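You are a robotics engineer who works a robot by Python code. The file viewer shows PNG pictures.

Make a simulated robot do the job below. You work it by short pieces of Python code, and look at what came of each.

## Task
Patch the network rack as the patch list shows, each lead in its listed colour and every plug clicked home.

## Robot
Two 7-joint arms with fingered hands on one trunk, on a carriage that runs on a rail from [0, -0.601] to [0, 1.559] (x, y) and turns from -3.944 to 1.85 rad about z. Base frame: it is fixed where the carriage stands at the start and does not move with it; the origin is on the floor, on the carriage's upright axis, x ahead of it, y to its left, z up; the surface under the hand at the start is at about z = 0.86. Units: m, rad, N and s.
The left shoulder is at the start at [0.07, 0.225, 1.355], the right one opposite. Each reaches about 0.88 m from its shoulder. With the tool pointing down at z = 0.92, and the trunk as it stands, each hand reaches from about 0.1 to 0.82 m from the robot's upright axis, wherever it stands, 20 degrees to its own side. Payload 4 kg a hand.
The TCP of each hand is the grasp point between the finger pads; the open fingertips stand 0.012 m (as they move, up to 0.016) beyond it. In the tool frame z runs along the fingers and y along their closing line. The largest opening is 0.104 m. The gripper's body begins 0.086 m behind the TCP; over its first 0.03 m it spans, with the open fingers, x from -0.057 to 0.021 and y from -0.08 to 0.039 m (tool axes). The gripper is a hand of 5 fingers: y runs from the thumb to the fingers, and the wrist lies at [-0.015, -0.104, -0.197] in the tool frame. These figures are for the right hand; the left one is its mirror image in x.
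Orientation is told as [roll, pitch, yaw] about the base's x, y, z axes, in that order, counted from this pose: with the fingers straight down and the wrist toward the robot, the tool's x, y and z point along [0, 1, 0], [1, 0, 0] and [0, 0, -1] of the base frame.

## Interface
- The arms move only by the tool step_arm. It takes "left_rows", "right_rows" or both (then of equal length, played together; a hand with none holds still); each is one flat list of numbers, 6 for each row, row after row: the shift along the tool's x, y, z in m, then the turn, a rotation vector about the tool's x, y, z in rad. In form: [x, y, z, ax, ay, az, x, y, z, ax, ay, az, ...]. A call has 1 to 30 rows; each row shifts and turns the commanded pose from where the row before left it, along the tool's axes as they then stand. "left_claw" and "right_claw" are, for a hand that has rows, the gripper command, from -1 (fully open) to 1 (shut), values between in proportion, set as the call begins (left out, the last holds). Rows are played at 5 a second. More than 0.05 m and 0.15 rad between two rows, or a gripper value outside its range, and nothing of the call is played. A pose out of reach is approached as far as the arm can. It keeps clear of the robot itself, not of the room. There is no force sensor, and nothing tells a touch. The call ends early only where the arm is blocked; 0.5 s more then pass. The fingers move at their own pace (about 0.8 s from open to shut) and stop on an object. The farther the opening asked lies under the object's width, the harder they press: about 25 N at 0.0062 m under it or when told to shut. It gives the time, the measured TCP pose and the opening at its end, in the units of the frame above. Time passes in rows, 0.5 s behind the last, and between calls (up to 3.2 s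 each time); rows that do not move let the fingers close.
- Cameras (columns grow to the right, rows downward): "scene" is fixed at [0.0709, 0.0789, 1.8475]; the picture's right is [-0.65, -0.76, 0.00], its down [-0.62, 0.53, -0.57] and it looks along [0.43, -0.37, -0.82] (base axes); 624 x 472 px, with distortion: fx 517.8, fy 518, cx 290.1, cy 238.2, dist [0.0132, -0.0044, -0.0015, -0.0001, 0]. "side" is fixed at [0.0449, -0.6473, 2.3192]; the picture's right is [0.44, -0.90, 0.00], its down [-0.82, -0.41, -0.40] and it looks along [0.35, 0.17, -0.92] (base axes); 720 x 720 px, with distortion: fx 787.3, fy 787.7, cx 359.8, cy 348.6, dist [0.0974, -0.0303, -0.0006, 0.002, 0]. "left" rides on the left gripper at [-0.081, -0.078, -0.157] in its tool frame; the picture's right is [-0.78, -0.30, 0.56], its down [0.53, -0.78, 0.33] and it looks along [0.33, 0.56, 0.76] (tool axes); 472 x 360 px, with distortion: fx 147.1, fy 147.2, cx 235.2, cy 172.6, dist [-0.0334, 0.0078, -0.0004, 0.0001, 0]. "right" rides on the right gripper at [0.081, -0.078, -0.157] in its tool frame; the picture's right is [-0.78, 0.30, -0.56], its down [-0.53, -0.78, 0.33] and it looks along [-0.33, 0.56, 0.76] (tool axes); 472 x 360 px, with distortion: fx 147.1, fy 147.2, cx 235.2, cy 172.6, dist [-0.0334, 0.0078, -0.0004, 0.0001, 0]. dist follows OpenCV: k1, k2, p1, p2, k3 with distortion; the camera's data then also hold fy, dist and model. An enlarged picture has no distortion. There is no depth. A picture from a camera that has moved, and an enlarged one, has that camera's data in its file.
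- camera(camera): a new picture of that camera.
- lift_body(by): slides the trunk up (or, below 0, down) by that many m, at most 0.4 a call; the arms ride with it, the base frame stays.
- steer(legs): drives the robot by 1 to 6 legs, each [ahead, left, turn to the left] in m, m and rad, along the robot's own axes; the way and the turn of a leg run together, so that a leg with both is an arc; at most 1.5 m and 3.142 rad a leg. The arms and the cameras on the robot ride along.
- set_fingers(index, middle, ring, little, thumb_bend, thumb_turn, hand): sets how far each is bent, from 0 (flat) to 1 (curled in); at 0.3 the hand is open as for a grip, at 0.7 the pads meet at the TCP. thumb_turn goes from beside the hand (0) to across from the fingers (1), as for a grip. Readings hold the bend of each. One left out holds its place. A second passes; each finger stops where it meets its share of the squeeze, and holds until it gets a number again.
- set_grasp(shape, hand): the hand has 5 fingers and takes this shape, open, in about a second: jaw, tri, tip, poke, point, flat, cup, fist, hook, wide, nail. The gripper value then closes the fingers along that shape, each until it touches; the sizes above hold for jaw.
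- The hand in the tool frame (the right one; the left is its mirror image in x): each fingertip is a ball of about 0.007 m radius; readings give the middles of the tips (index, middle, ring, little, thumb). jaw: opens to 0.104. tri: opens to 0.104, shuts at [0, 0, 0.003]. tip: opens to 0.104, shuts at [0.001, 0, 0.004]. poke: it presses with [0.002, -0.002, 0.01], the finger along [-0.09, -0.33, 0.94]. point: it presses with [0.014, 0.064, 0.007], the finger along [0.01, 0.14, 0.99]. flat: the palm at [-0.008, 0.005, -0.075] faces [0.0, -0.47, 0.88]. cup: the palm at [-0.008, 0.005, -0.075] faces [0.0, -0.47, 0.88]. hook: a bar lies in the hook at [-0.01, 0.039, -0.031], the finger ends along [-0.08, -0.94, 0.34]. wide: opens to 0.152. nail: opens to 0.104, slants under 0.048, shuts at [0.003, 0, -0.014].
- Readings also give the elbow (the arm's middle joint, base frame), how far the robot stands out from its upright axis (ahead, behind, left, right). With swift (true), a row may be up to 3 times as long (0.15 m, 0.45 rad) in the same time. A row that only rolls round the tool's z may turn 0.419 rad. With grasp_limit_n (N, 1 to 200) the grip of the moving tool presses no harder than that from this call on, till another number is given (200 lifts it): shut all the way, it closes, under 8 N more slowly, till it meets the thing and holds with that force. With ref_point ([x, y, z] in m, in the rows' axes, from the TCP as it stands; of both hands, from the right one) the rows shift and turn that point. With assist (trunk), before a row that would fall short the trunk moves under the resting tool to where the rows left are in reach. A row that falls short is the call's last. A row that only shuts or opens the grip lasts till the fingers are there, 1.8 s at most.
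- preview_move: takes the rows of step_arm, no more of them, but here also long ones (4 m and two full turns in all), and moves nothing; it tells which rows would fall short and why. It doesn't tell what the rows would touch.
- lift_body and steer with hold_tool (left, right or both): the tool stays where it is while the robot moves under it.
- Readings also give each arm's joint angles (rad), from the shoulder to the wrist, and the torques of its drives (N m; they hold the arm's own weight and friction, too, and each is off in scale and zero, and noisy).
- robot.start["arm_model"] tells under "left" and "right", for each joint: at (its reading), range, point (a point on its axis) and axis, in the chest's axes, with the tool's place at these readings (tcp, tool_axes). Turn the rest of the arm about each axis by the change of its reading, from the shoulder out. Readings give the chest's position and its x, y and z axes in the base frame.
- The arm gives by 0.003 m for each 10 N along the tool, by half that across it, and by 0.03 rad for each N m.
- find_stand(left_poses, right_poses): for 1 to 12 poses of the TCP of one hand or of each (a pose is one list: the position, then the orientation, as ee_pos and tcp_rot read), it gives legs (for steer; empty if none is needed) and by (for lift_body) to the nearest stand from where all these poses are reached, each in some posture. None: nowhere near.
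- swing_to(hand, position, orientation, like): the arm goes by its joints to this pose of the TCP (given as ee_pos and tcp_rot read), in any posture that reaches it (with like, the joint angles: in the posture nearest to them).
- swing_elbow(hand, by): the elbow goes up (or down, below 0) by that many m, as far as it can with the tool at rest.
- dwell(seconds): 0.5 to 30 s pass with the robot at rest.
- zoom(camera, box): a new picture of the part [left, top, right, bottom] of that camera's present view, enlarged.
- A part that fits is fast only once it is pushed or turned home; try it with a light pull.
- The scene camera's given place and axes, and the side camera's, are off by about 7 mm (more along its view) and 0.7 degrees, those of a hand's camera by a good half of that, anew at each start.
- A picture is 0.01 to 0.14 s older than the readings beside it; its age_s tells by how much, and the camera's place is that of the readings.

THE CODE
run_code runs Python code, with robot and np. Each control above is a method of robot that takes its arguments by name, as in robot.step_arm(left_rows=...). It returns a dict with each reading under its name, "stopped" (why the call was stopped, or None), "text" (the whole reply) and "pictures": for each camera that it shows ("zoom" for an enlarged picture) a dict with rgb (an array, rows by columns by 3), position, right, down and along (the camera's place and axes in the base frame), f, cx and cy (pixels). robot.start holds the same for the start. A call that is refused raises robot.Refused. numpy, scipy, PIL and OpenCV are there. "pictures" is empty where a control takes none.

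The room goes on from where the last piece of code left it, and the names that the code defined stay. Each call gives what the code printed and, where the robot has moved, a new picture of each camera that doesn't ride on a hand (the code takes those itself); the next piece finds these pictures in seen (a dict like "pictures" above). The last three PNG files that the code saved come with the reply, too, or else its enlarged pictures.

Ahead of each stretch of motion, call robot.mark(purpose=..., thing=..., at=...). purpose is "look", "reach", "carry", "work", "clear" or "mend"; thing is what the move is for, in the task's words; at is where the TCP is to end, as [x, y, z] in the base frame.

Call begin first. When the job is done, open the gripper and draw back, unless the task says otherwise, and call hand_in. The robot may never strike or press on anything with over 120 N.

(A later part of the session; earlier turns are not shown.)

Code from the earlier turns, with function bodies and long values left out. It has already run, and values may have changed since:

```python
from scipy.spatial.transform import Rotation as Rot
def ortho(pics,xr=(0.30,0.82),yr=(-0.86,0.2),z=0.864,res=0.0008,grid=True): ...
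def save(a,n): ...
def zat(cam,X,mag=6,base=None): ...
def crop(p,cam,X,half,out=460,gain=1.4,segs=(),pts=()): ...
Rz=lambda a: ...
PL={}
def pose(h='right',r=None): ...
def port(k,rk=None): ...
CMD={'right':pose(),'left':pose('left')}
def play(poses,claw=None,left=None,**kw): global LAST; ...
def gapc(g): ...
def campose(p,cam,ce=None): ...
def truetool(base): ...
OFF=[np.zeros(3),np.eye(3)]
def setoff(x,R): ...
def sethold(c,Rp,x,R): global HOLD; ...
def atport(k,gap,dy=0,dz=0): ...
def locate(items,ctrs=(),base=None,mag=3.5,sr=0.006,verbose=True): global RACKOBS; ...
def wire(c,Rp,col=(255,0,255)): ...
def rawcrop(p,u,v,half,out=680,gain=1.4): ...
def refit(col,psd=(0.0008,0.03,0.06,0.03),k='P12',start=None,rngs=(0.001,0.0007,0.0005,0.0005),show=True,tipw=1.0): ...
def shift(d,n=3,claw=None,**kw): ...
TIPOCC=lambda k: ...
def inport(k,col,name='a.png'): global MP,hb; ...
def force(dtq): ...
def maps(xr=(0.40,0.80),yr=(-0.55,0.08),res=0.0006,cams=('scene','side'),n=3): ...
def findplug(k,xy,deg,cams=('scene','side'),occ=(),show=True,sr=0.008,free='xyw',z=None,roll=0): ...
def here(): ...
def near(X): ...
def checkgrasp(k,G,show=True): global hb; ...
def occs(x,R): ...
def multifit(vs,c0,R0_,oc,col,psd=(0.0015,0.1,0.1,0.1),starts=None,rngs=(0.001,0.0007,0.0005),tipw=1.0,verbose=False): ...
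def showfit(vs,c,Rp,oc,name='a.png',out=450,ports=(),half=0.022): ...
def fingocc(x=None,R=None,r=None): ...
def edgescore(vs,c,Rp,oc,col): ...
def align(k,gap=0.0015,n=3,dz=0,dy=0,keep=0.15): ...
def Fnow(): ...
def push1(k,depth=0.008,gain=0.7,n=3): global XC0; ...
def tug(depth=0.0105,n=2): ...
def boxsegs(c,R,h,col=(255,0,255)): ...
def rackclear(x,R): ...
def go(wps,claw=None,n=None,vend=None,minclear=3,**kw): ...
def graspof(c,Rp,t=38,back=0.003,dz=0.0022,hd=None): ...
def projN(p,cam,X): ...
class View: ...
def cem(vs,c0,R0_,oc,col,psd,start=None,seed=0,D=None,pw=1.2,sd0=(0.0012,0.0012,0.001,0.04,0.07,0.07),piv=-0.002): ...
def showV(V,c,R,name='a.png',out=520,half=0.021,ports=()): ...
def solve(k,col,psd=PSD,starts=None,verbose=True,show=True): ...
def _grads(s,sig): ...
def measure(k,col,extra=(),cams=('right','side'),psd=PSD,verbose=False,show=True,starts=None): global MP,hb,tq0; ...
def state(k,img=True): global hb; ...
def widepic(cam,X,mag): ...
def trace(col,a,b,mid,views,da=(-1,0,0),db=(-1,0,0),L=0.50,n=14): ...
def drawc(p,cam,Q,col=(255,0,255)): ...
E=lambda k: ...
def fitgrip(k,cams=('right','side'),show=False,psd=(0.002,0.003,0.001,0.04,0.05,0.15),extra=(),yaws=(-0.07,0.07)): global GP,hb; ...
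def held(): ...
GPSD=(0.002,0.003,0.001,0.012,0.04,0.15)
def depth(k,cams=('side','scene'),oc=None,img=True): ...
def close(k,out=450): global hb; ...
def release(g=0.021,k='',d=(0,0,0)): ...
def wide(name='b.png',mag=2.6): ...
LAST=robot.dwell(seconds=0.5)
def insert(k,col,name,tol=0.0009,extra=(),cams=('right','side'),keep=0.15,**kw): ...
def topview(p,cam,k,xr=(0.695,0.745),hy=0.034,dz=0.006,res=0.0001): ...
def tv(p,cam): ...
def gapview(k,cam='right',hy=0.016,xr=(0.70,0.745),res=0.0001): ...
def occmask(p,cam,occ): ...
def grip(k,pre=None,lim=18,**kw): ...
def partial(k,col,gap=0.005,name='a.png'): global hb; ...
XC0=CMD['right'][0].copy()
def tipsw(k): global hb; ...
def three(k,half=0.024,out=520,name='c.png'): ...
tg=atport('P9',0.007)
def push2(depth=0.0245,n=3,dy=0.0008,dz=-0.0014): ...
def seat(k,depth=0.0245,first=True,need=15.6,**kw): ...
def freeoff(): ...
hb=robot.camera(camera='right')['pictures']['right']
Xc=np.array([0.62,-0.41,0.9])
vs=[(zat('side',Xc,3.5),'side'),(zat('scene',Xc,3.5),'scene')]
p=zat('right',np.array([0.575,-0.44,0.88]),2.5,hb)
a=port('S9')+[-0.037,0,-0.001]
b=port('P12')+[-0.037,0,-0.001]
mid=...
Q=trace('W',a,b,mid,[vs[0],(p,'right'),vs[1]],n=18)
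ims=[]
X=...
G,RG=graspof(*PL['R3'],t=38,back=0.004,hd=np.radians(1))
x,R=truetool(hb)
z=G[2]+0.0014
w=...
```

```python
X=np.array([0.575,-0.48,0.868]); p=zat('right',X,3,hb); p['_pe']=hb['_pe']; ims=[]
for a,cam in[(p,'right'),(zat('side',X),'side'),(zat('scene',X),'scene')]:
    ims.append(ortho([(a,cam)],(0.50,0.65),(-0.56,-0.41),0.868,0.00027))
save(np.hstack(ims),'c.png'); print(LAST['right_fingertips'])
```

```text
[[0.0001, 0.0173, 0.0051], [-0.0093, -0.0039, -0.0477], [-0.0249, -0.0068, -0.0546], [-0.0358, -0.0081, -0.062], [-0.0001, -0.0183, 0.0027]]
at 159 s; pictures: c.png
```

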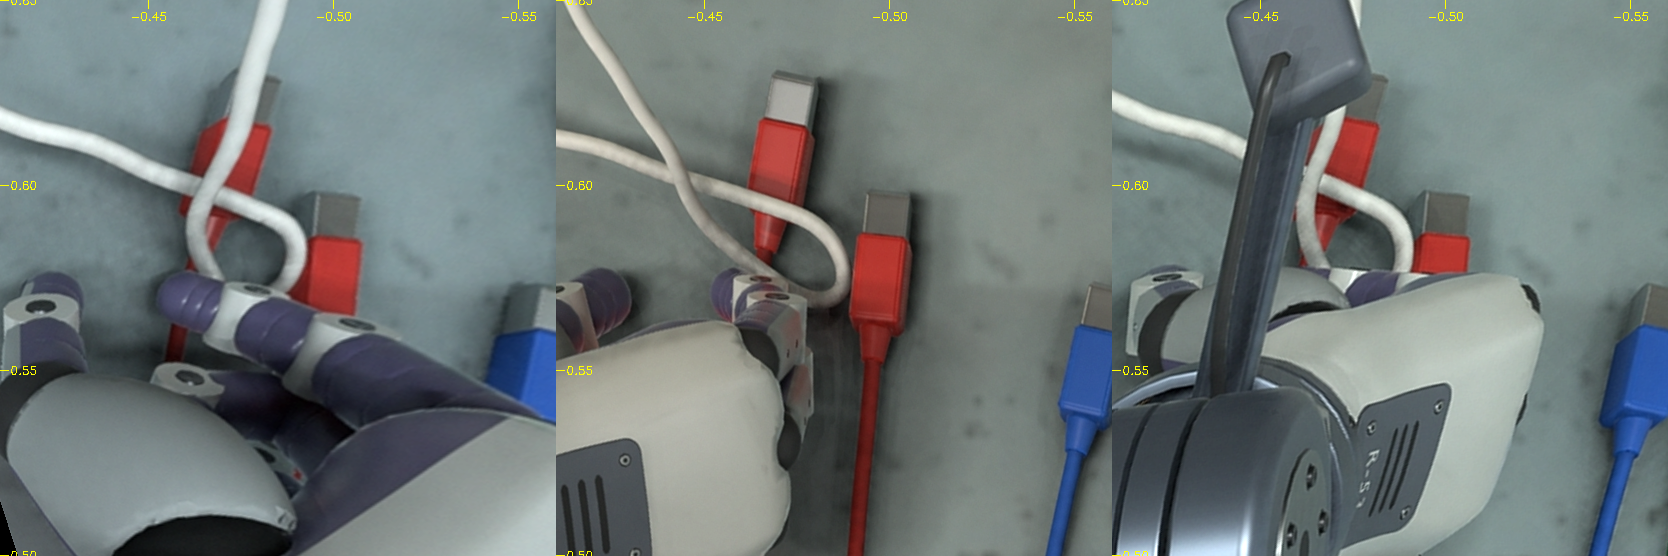

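```python
MASKCOLS=''
findplug('R4',(0.574,-0.498),-3,cams=('side',))
G,RG=graspof(*PL['R4'],t=37,back=0.004,hd=np.radians(-2))
x,R=here(); robot.mark(purpose='reach',thing='second red lead, free plug',at=G.tolist())
OFF[0]=np.array([0.0008,0.0012,0.0005]); OFF[1]=Rot.from_rotvec([0.0,0.0,0.003]).as_matrix()
w=[(x+[-0.004,0.001,0.012],R,0.012),(np.array([0.535,-0.45,0.912]),R,0.025),(np.array([0.532,-0.492,0.915]),RG,0.025),(G-RG[:,2]*0.022+[0,-0.001,0],RG,0.02),(G+[0,0,0.001],RG,0.01)]
go(w,claw=gapc(0.024))
checkgrasp('R4',G); wide()
```

```text
R4 score 0.90 [ 0.5739 -0.4974  0.8658] rpy [ 0.   0.  -5.8] [81] 0.037
t 161.7 n 10 pos [ 0.5679 -0.4944  0.8731] err mm/mrad [ 1.6  4.2  1.7  1.  -0.3  3.7] gap 0.0222 tips [-0.0002, 0.0191, 0.0044] [0.0006, -0.0198, 0.0026] elb [0.1422, -0.2769, 1.0719]
locate n 0 / 0 pe [0. 0. 0. 0. 0. 0.] med px None
true-cmd mm [1.5 3.1 1.1] mrad [ 1.3 -0.6  3.4]
true-target mm [0.7 1.9 1.6]
at 162 s; pictures: scene, side, p.png, a.png, b.png
```

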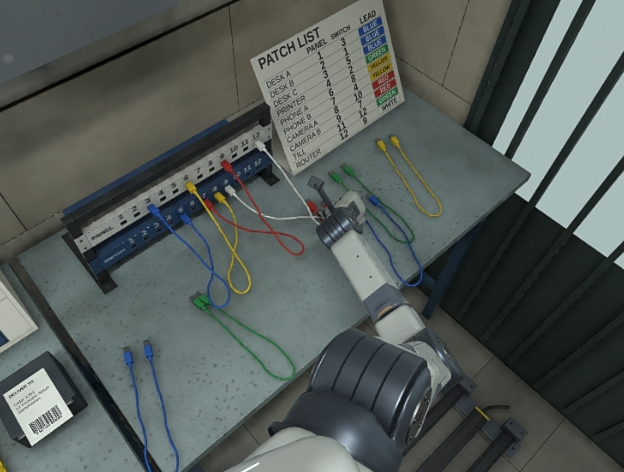

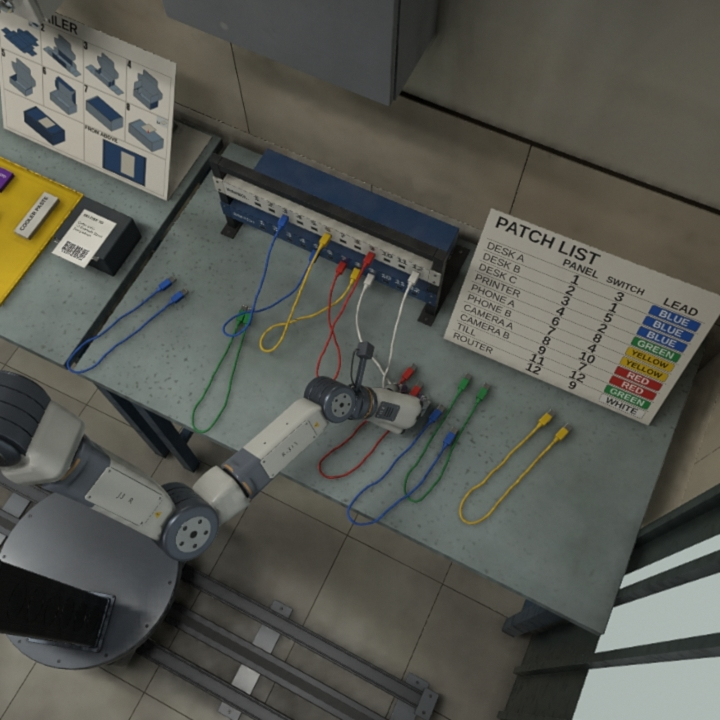

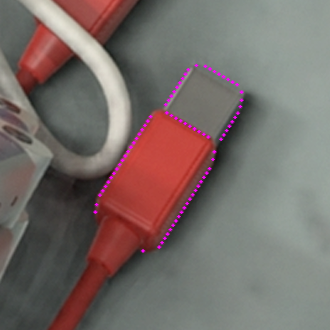

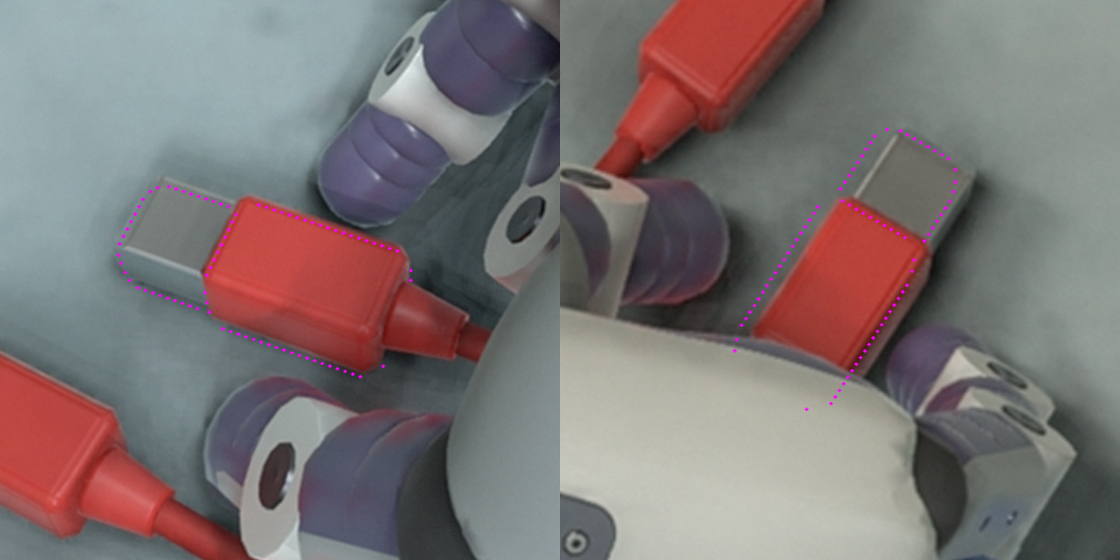

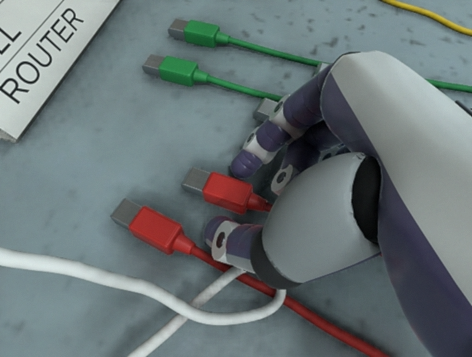

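```python
c,Rp=PL['R4']; PL['R4']=(c+[0,-0.0015,0],Rp)
grip('R4',pre=(0.0,-0.0035,-0.0012),lim=18,show=True)
assert held()
def flathold():
    # the pitch seen at the moment of gripping is transient: keep place and yaw only
    c,Rp=GP['c'],GP['Rp']; sethold(c,Rz(np.arctan2(Rp[1,0],Rp[0,0]))@Rot.from_euler('y',-0.03).as_matrix(),GP['x'],GP['R'])
flathold()
tg=atport('S10',0.007); x,R=here(); print(tg[0])
robot.mark(purpose='carry',thing='second red lead, plug to switch port 10',at=tg[0].tolist())
w=[(x+[-0.004,0,0.016],R,0.015),(np.array([0.54,-0.475,0.945]),R),(np.array([0.545,-0.40,0.955]),tg[1]),(np.array([0.60,-0.386,0.95]),tg[1],0.03),(np.array([0.668,-0.384,0.945]),tg[1],0.03),(tg[0]+[-0.012,-0.003,0.003],tg[1],0.02),tg+(0.012,)]
go(w)
MASKCOLS='W'
measure('S10','R'); wide()
```

```text
t 162.2 n 1 pos [ 0.5685 -0.5001  0.8723] err mm/mrad [ 2.2  2.   2.1 -1.1 -2.2  4.7] gap 0.023 tips [-0.0002, 0.0191, 0.0044] [0.0011, -0.021, 0.0022] elb [0.145, -0.2759, 1.0721]
t 162.9 n 1 pos [ 0.5681 -0.5003  0.8726] err mm/mrad [ 1.8  1.8  2.4 -1.1 -2.2  4.7] gap 0.0026 tips [0.0007, 0.0112, 0.0045] [0.0013, -0.0154, 0.0042] elb [0.1462, -0.2771, 1.0683]
locate n 0 / 0 pe [0. 0. 0. 0. 0. 0.] med px None
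grip score 1.92 plug [ 0.5749 -0.4986  0.8632] rpy [ 0.2  1.4 -4.6] in tool [ 0.0006 -0.0005  0.012 ] yaw vs hand -2.8
Traceback (most recent call last):
  File "code104", line 3, in <module>
    assert held()
           ~~~~^^
AssertionError
at 163 s; pictures: scene, side, g.png
```

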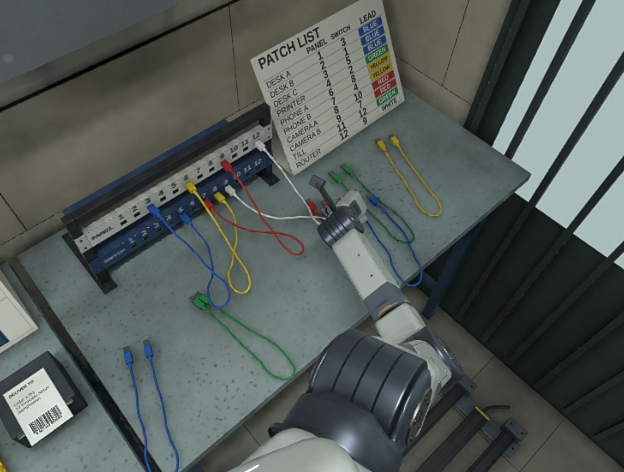

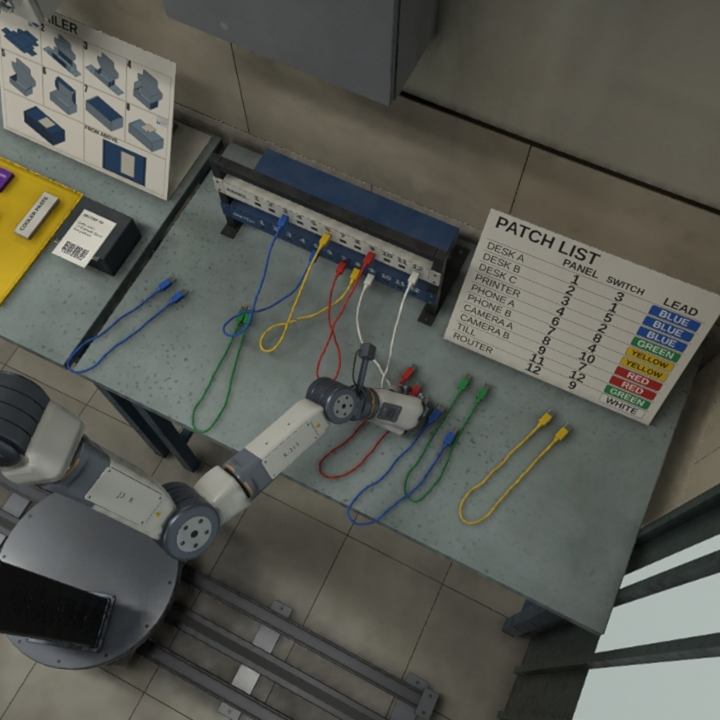

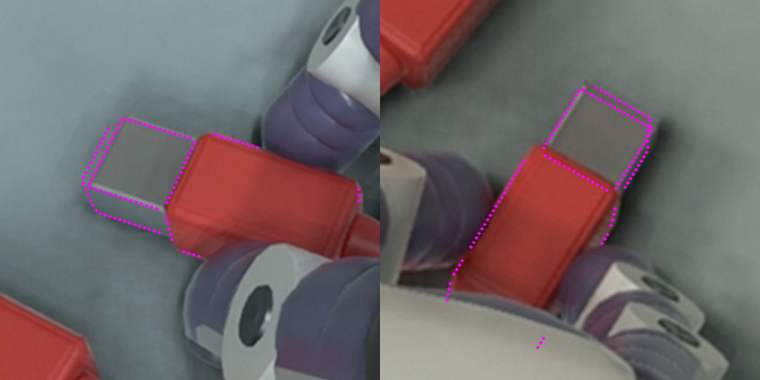

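```python
LAST=robot.dwell(seconds=0.5); print(LAST['right_finger_gap'],LAST['right_bend'],LAST['right_fingertips'],pose()[0])
fitgrip('R4',show=True,psd=GPSD); print(GPSD)
```

```text
0.0078 [0.67, 0.96, 0.98, 0.99, 0.66, 1.0] [[0.0032, 0.0093, 0.0041], [-0.0093, -0.0041, -0.0512], [-0.0257, -0.0074, -0.0592], [-0.0361, -0.008, -0.0664], [0.0009, -0.0136, 0.0032]] [ 0.5681 -0.4998  0.8708]
locate n 0 / 0 pe [0. 0. 0. 0. 0. 0.] med px None
grip score 2.17 plug [ 0.5749 -0.4987  0.8664] rpy [-0.7 -0.2  0.7] in tool [ 0.0025 -0.0018  0.0082] yaw vs hand 2.6
(0.002, 0.003, 0.001, 0.012, 0.04, 0.15)
at 163 s; pictures: scene, side, g.png
```

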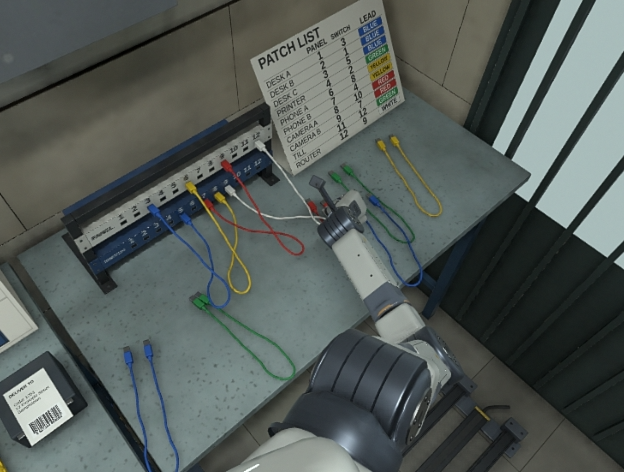

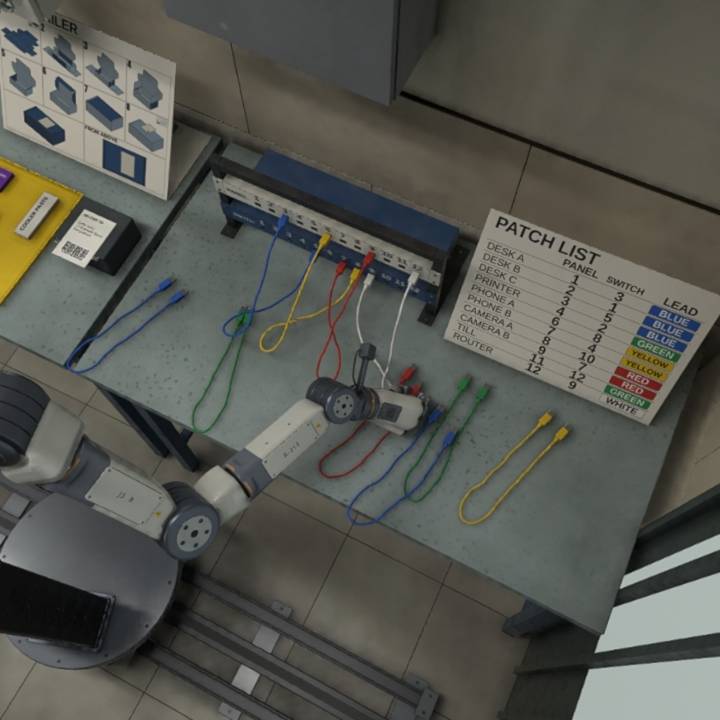

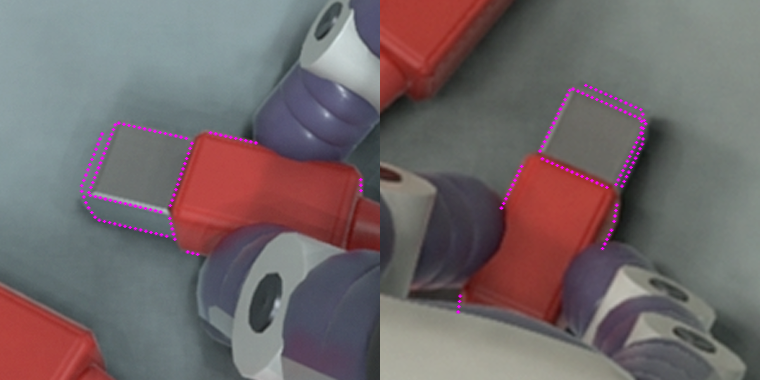

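```python
def grip(k,pre=None,lim=18,**kw):
    global LAST
    x,R=CMD['right']
    if pre is not None: play([(x+np.array(pre),R)])
    t0=LAST['clock']; play([CMD['right']],claw=1.0,grasp_limit_n=lim); T=LAST['right_fingertips']
    if T[0][1]-T[4][1]>0.0248 or LAST['clock']-t0<0.95: LAST=robot.dwell(seconds=0.5); print('settled',LAST['right_finger_gap'],LAST['right_fingertips'][0],LAST['right_fingertips'][4])
    kw.setdefault('psd',GPSD); return fitgrip(k,**kw)
def flathold():
    c,Rp=GP['c'],GP['Rp']; sethold(c,Rz(np.arctan2(Rp[1,0],Rp[0,0]))@Rot.from_euler('y',-0.03).as_matrix(),GP['x'],GP['R'])
assert held(); flathold(); freeoff()
tg=atport('S10',0.007); x,R=here(); print(tg[0])
robot.mark(purpose='carry',thing='second red lead, plug to switch port 10',at=tg[0].tolist())
w=[(x+[-0.004,0,0.016],R,0.015),(np.array([0.54,-0.475,0.945]),R),(np.array([0.545,-0.40,0.955]),tg[1]),(np.array([0.60,-0.386,0.95]),tg[1],0.03),(np.array([0.668,-0.384,0.945]),tg[1],0.03),(tg[0]+[-0.012,-0.003,0.003],tg[1],0.02),tg+(0.012,)]
go(w)
MASKCOLS='W'
measure('S10','R'); wide()
```

```text
[ 0.6997 -0.356   0.9338]
t 166.8 n 14 pos [ 0.7005 -0.3544  0.9347] err mm/mrad [1.6 3.1 0.9 4.1 0.2 0.5] gap 0.0087 tips [0.0008, 0.0108, 0.0048] [-0.0005, -0.0135, 0.0032] elb [0.2577, -0.2264, 1.0681]
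locate n 23 / 23 pe [-1.1 -0.1  1.  -0.4 -1.  -1.1] med px 0.31
true-cmd mm [1.7 2.6 0.1] mrad [ 2.8 -1.3  1.4]
  score 2.718 nose [-7.36  0.96 -0.93] rpy [ 1.1  1.3 -0.5] slip [-1.3  0.  -0.5] [ 1.   1.2 -0.3]
  score 2.718 nose [-7.36  0.96 -0.93] rpy [ 1.1  1.3 -0.5] slip [-1.3  0.  -0.5] [ 1.   1.2 -0.3]
  score 2.718 nose [-7.36  0.96 -0.94] rpy [ 1.1  1.3 -0.5] slip [-1.3  0.  -0.5] [ 1.   1.3 -0.3]
  score 2.718 nose [-7.35  0.96 -0.94] rpy [ 1.1  1.3 -0.5] slip [-1.3  0.  -0.5] [ 1.   1.2 -0.3]
at 168 s; pictures: scene, side, a.png, b.png
```

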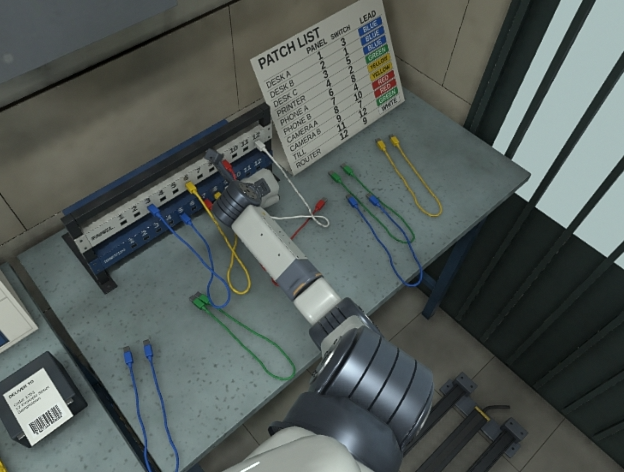

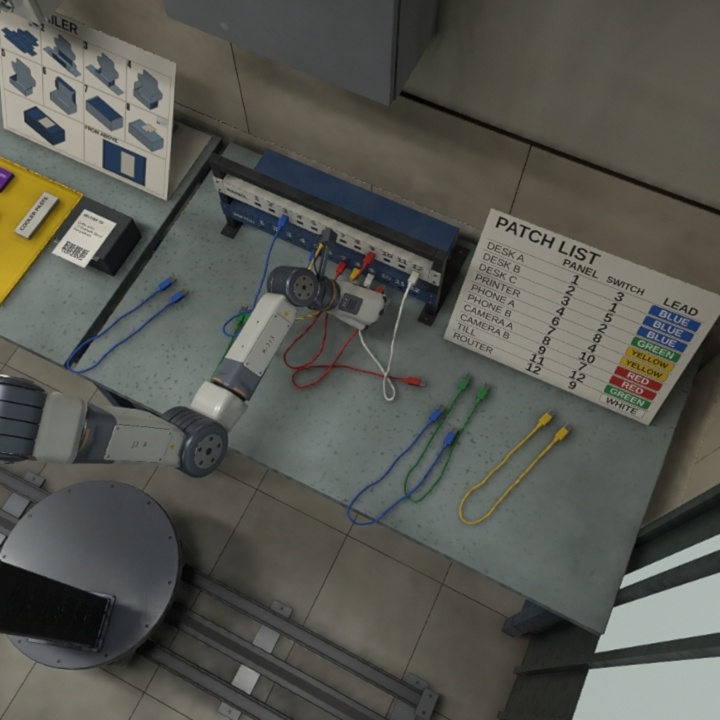

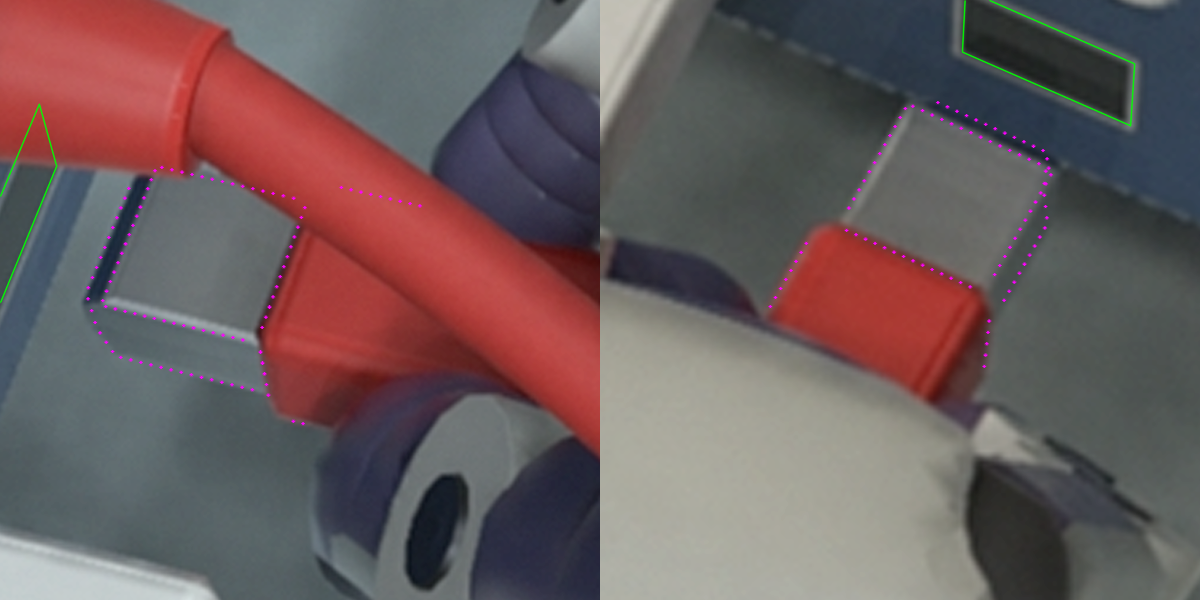

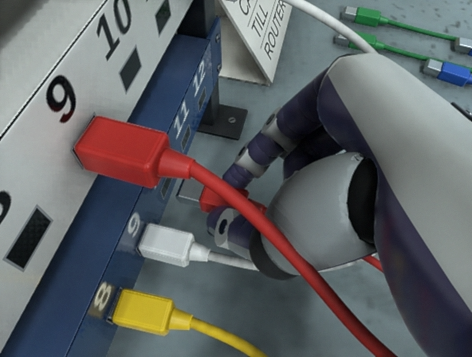

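```python
def plugocc(k,end=(-0.075,0.004,-0.004)):
    P=port(k); return [(P+[-0.004,0,0],P+[-0.021,0,0],0.0098),(P+[-0.024,0,0],P+[-0.036,0,0],0.005),(P+[-0.036,0,0],P+np.array(end),0.0042)]
insert('S10','R','red',extra=plugocc('P9'))
three('S10');
```

```text
t 168.6 n 3 pos [ 0.7064 -0.3548  0.9356] err mm/mrad [ 1.7  3.7  1.4  5.3 -0.4 -0.7] gap 0.0087 tips [0.0008, 0.0108, 0.0048] [-0.0005, -0.0135, 0.0032] elb [0.263, -0.226, 1.068]
locate n 21 / 21 pe [-1.  -0.9  0.3 -1.2  0.5 -0.4] med px 0.25
true-cmd mm [1.9 3.  0.8] mrad [6.4 1.2 2.4]
  score 2.853 nose [-1.37  0.19  0.81] rpy [-0.4 -0.6  0.2] slip [-0.  -0.3 -0.2] [-0.8 -0.9  0.3]
  score 2.853 nose [-1.37  0.19  0.81] rpy [-0.4 -0.6  0.3] slip [-0.  -0.3 -0.2] [-0.8 -0.9  0.3]
t 169.9 n 3 pos [ 0.7131 -0.3576  0.9352] err mm/mrad [-0.9  1.1  1.6  5.4  1.6 -0.7] gap 0.0081 tips [0.0008, 0.0108, 0.0048] [-0.0009, -0.0126, 0.0028] elb [0.2705, -0.2228, 1.0741]
F [ 3.6 -0.2  0.5]
entered [ 5.4 -1.2  0.9]
index-port [-22.3 -13.6   3.2] thumb-port [-24.    9.9   3.5] mid [-23.1  -1.9   3.4] F [ 3.6 -0.2  0.5]
t 171.2 n 3 pos [ 0.7215 -0.3571  0.9361] err mm/mrad [-9.   0.8  3.9 -0.5  3.9 -0.7] gap 0.0071 tips [0.0008, 0.0108, 0.0048] [-0.0063, -0.0098, 0.0017] elb [0.284, -0.2177, 1.077]
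F [25.5 -1.4 -6.3]
pressed [13.4 -2.   0.5]
index-port [-14.5 -14.    3. ] thumb-port [-21.2   6.8   1. ] mid [-17.9  -3.6   2. ] F [25.5 -1.4 -6.3]
Traceback (most recent call last):
  File "code107", line 3, in <module>
    insert('S10','R','red',extra=plugocc('P9'))
    ~~~~~~^^^^^^^^^^^^^^^^^^^^^^^^^^^^^^^^^^^^^
  File "code69", line 8, in insert
    seat(k,**kw); DONE[k]=col
    ~~~~^^^^^^^^
  File "code94", line 9, in seat
    if d[0]<need: three(k,name='s.png'); raise RuntimeError('maybe not home')
                                         ^^^^^^^^^^^^^^^^^^^^^^^^^^^^^^^^^^^^
RuntimeError: maybe not home
at 171 s; pictures: scene, side, s.png
```

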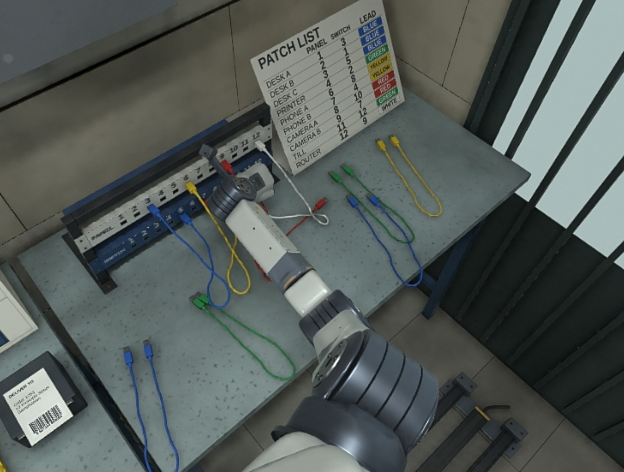

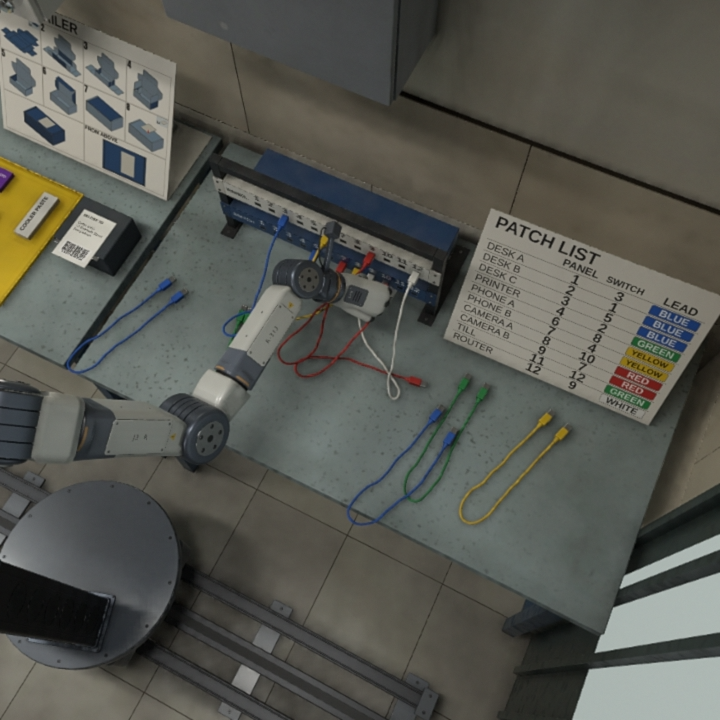

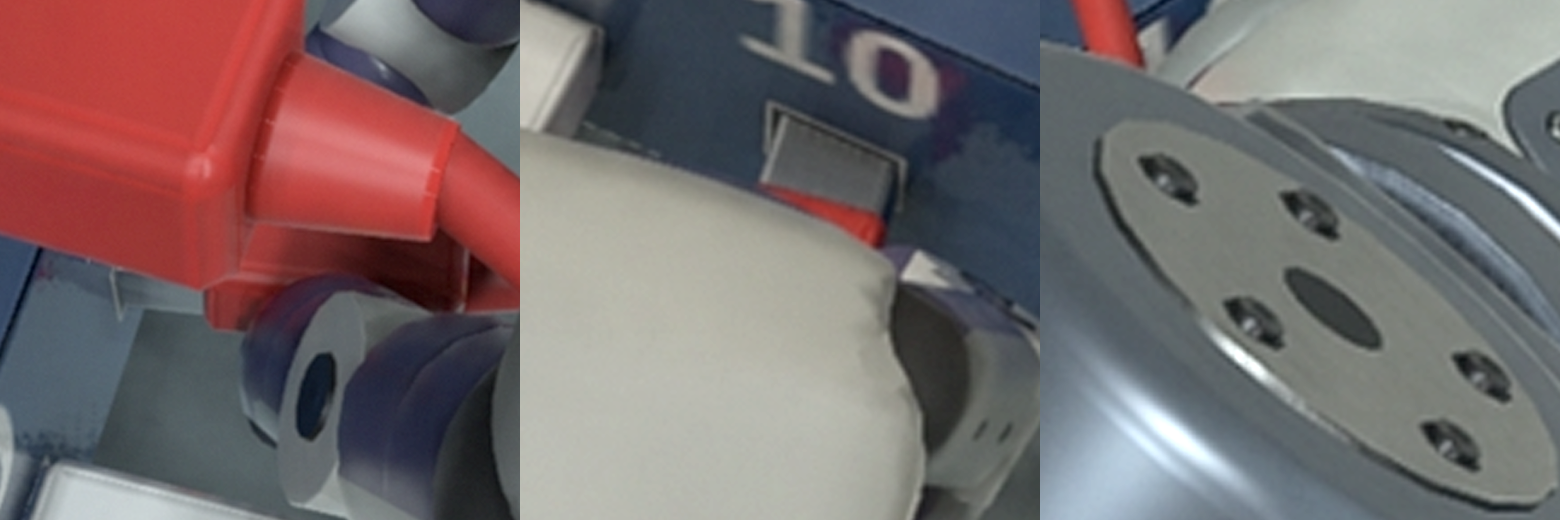

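```python
shift([0.0,0.0045,-0.0003],2)
d,_=state('S10',False); print(np.round(d,1)); tipsw('S10'); three('S10');
```

```text
t 172.1 n 2 pos [ 0.7204 -0.3559  0.9347] err mm/mrad [-10.1  -2.5   2.8   0.6   5.8  -4.8] gap 0.0073 tips [0.0009, 0.0115, 0.0043] [-0.0059, -0.0098, 0.0013] elb [0.2796, -0.2142, 1.0735]
[13.6 -0.7  0.3]
index-port [-14.5 -13.4   3.3] thumb-port [-20.8   8.2   1.4] mid [-17.6  -2.6   2.4] F [19.4  7.2 -3.4]
at 172 s; pictures: scene, side, c.png
```

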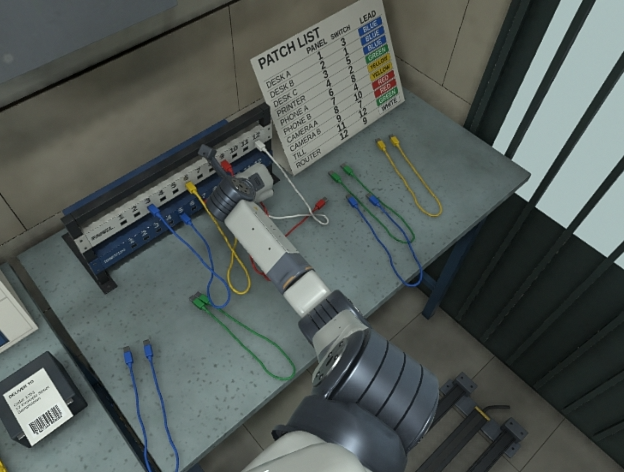

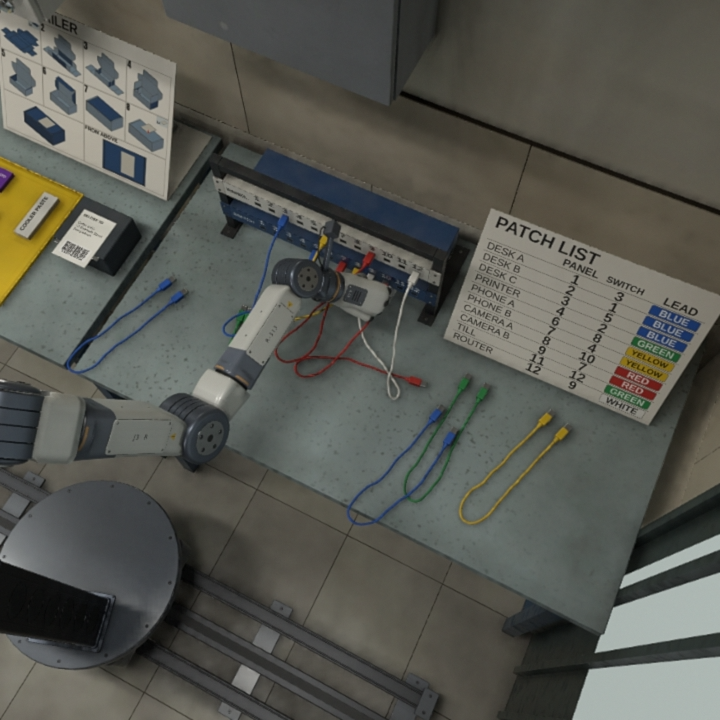

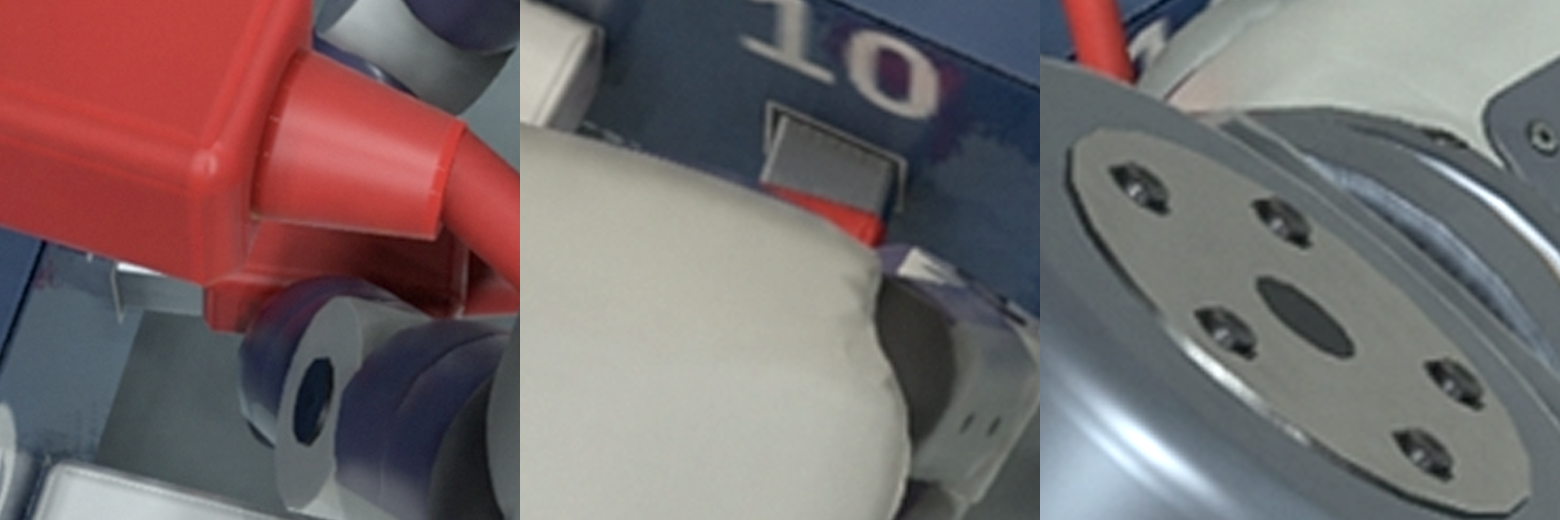

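```python
robot.mark(purpose='mend',thing='red plug in switch port 10',at=(XC0+[0.013,0.002,0]).tolist())
x,R=CMD['right']; shift(XC0+[0.0095,0.0042,-0.0006]-x,2)
d,_=state('S10',False); print(np.round(d,1)); tipsw('S10'); three('S10');
```

```text
t 173.1 n 2 pos [ 0.7162 -0.354   0.9343] err mm/mrad [ 0.7  0.5  1.3 -1.8 -3.1  3.4] gap 0.0067 tips [0.0009, 0.0115, 0.0043] [-0.0025, -0.0101, 0.0024] elb [0.2712, -0.2201, 1.0712]
[9.5 1.1 0.1]
index-port [-18.6 -12.    2.9] thumb-port [-21.6   9.7   2. ] mid [-20.1  -1.2   2.5] F [-2.9  3.2  0.2]
at 174 s; pictures: scene, side, c.png
```

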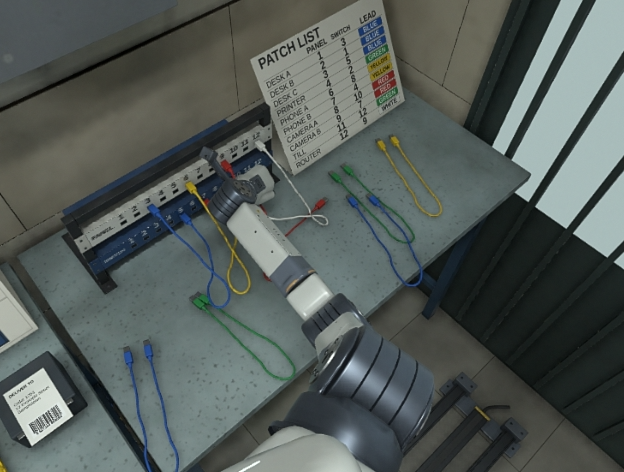

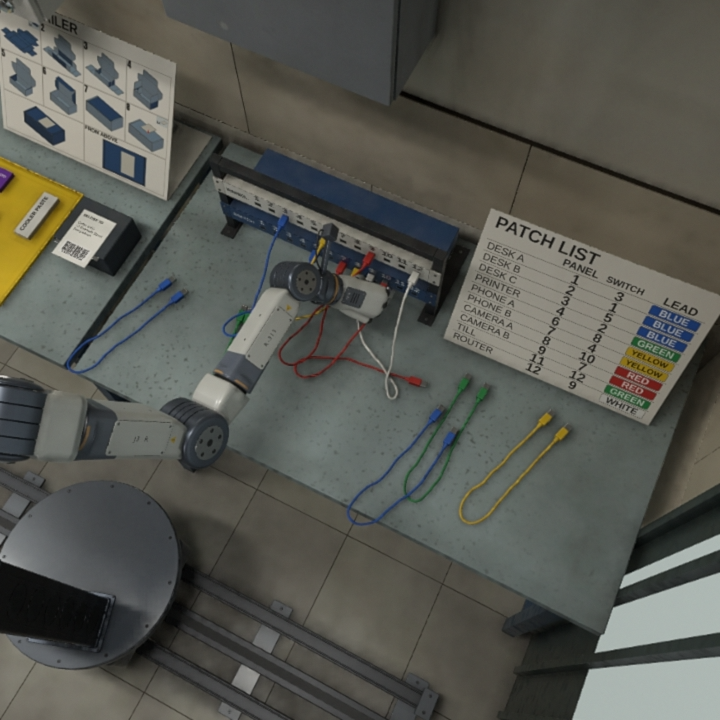

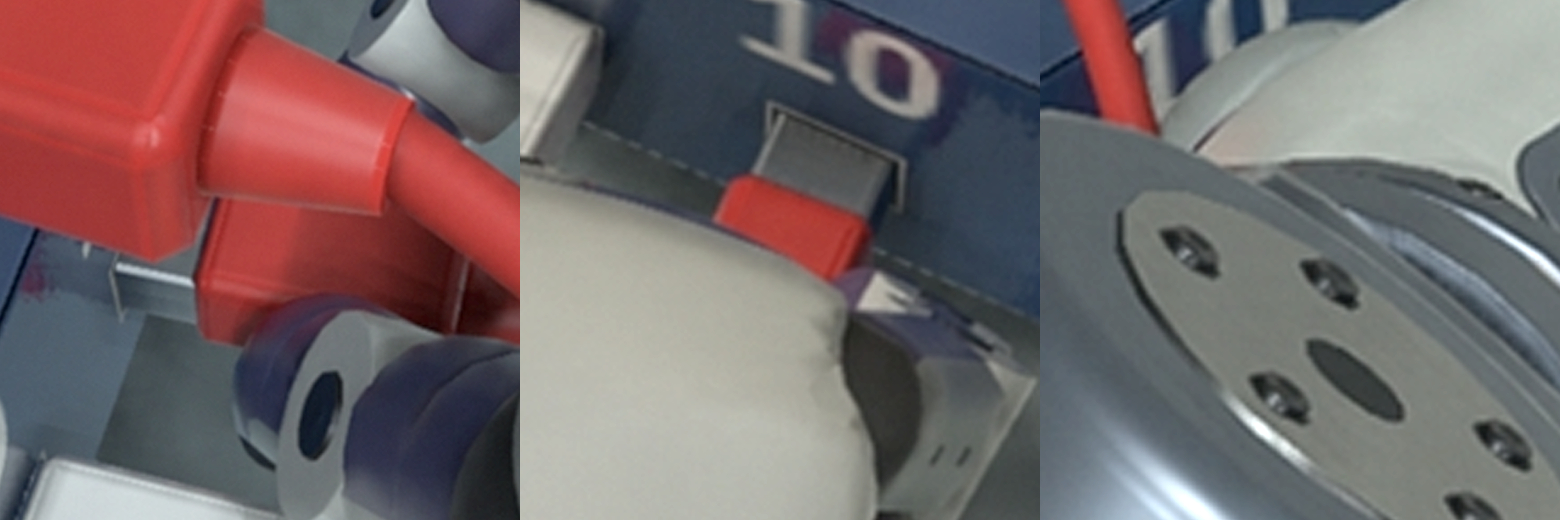

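```python
x,R=CMD['right']; tgt=XC0+[0.0255,0.0066,-0.0016]
play([(x+(tgt-x)*s,Rz(-0.04*s)@R) for s in (0.33,0.67,1.0)])
d,_=state('S10',False); print(np.round(d,1)); tipsw('S10'); three('S10');
```

```text
t 174.7 n 3 pos [ 0.7224 -0.3538  0.936 ] err mm/mrad [-9.1 -1.7  4.  -0.5  1.9 -4.7] gap 0.0067 tips [0.0009, 0.0115, 0.0043] [-0.0055, -0.009, 0.0006] elb [0.2882, -0.2074, 1.0754]
[15.5 -0.5  0.7]
index-port [-13.1 -11.9   3.7] thumb-port [-18.7   9.1   2.4] mid [-15.9  -1.4   3.1] F [19.8  4.9 -3.4]
at 175 s; pictures: scene, side, c.png
```

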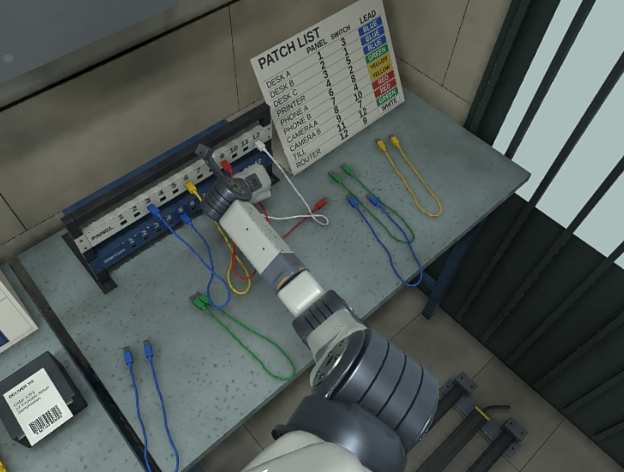

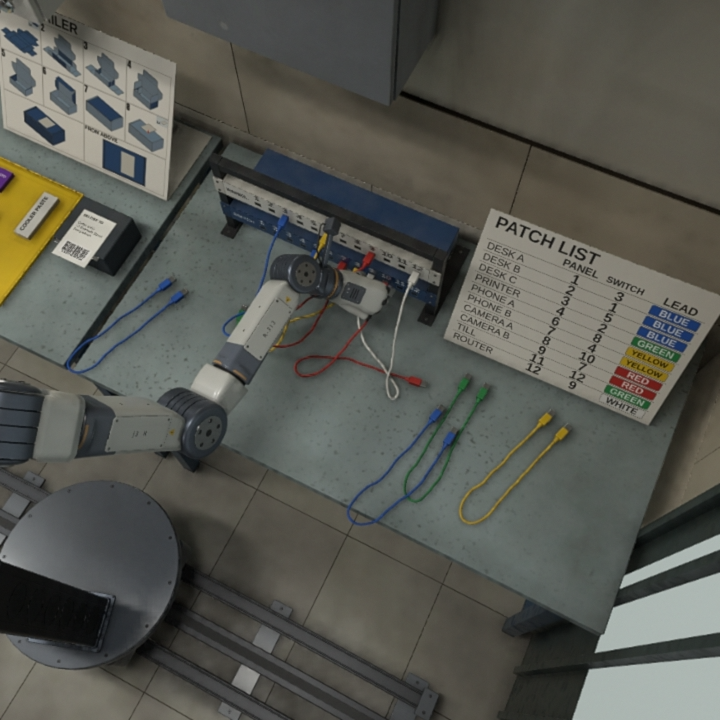

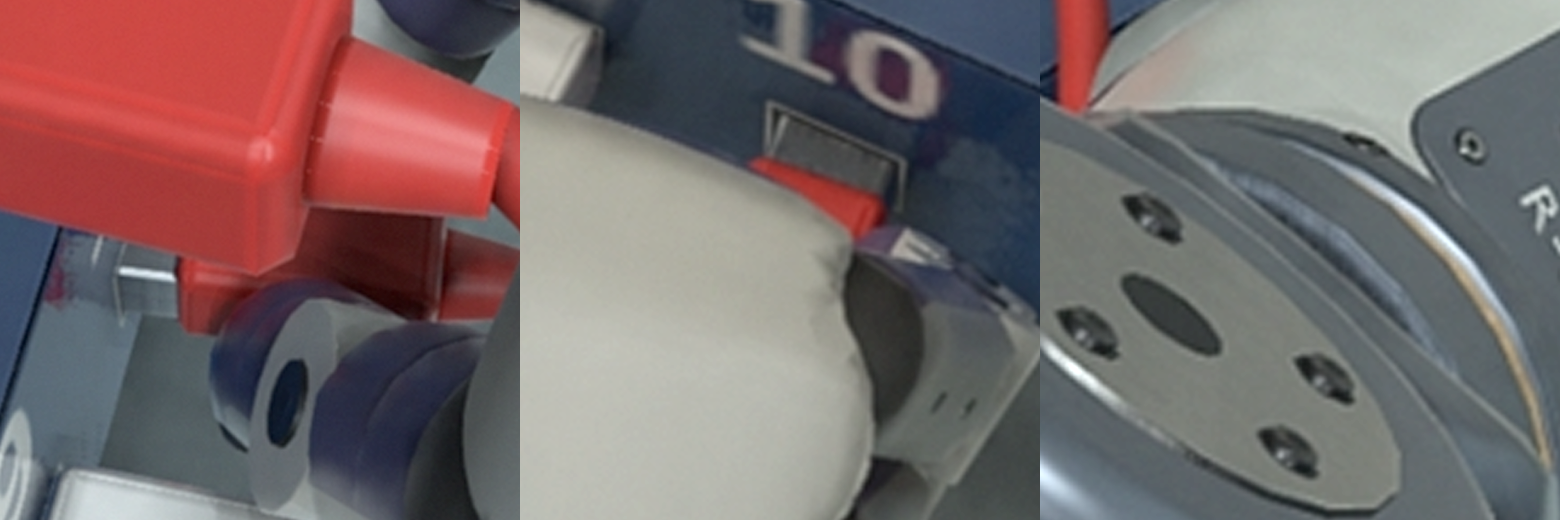

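```python
shift([0.0035,0.0005,-0.003],2,claw=1.0,grasp_limit_n=22)
d,_=state('S10',False); print(np.round(d,1)); tipsw('S10'); three('S10');
```

```text
t 176.0 n 2 pos [ 0.7239 -0.3546  0.934 ] err mm/mrad [-11.1  -3.    5.   -3.7   0.2  -8.7] gap 0.0064 tips [0.0, 0.0135, 0.0055] [-0.0066, -0.0077, 0.0011] elb [0.2911, -0.2071, 1.0756]
[16.7  0.   0.3]
index-port [-12.1 -13.5   1.7] thumb-port [-18.1   8.3   0.9] mid [-15.1  -2.6   1.3] F [24.3  5.3 -8.3]
at 176 s; pictures: scene, side, c.png
```

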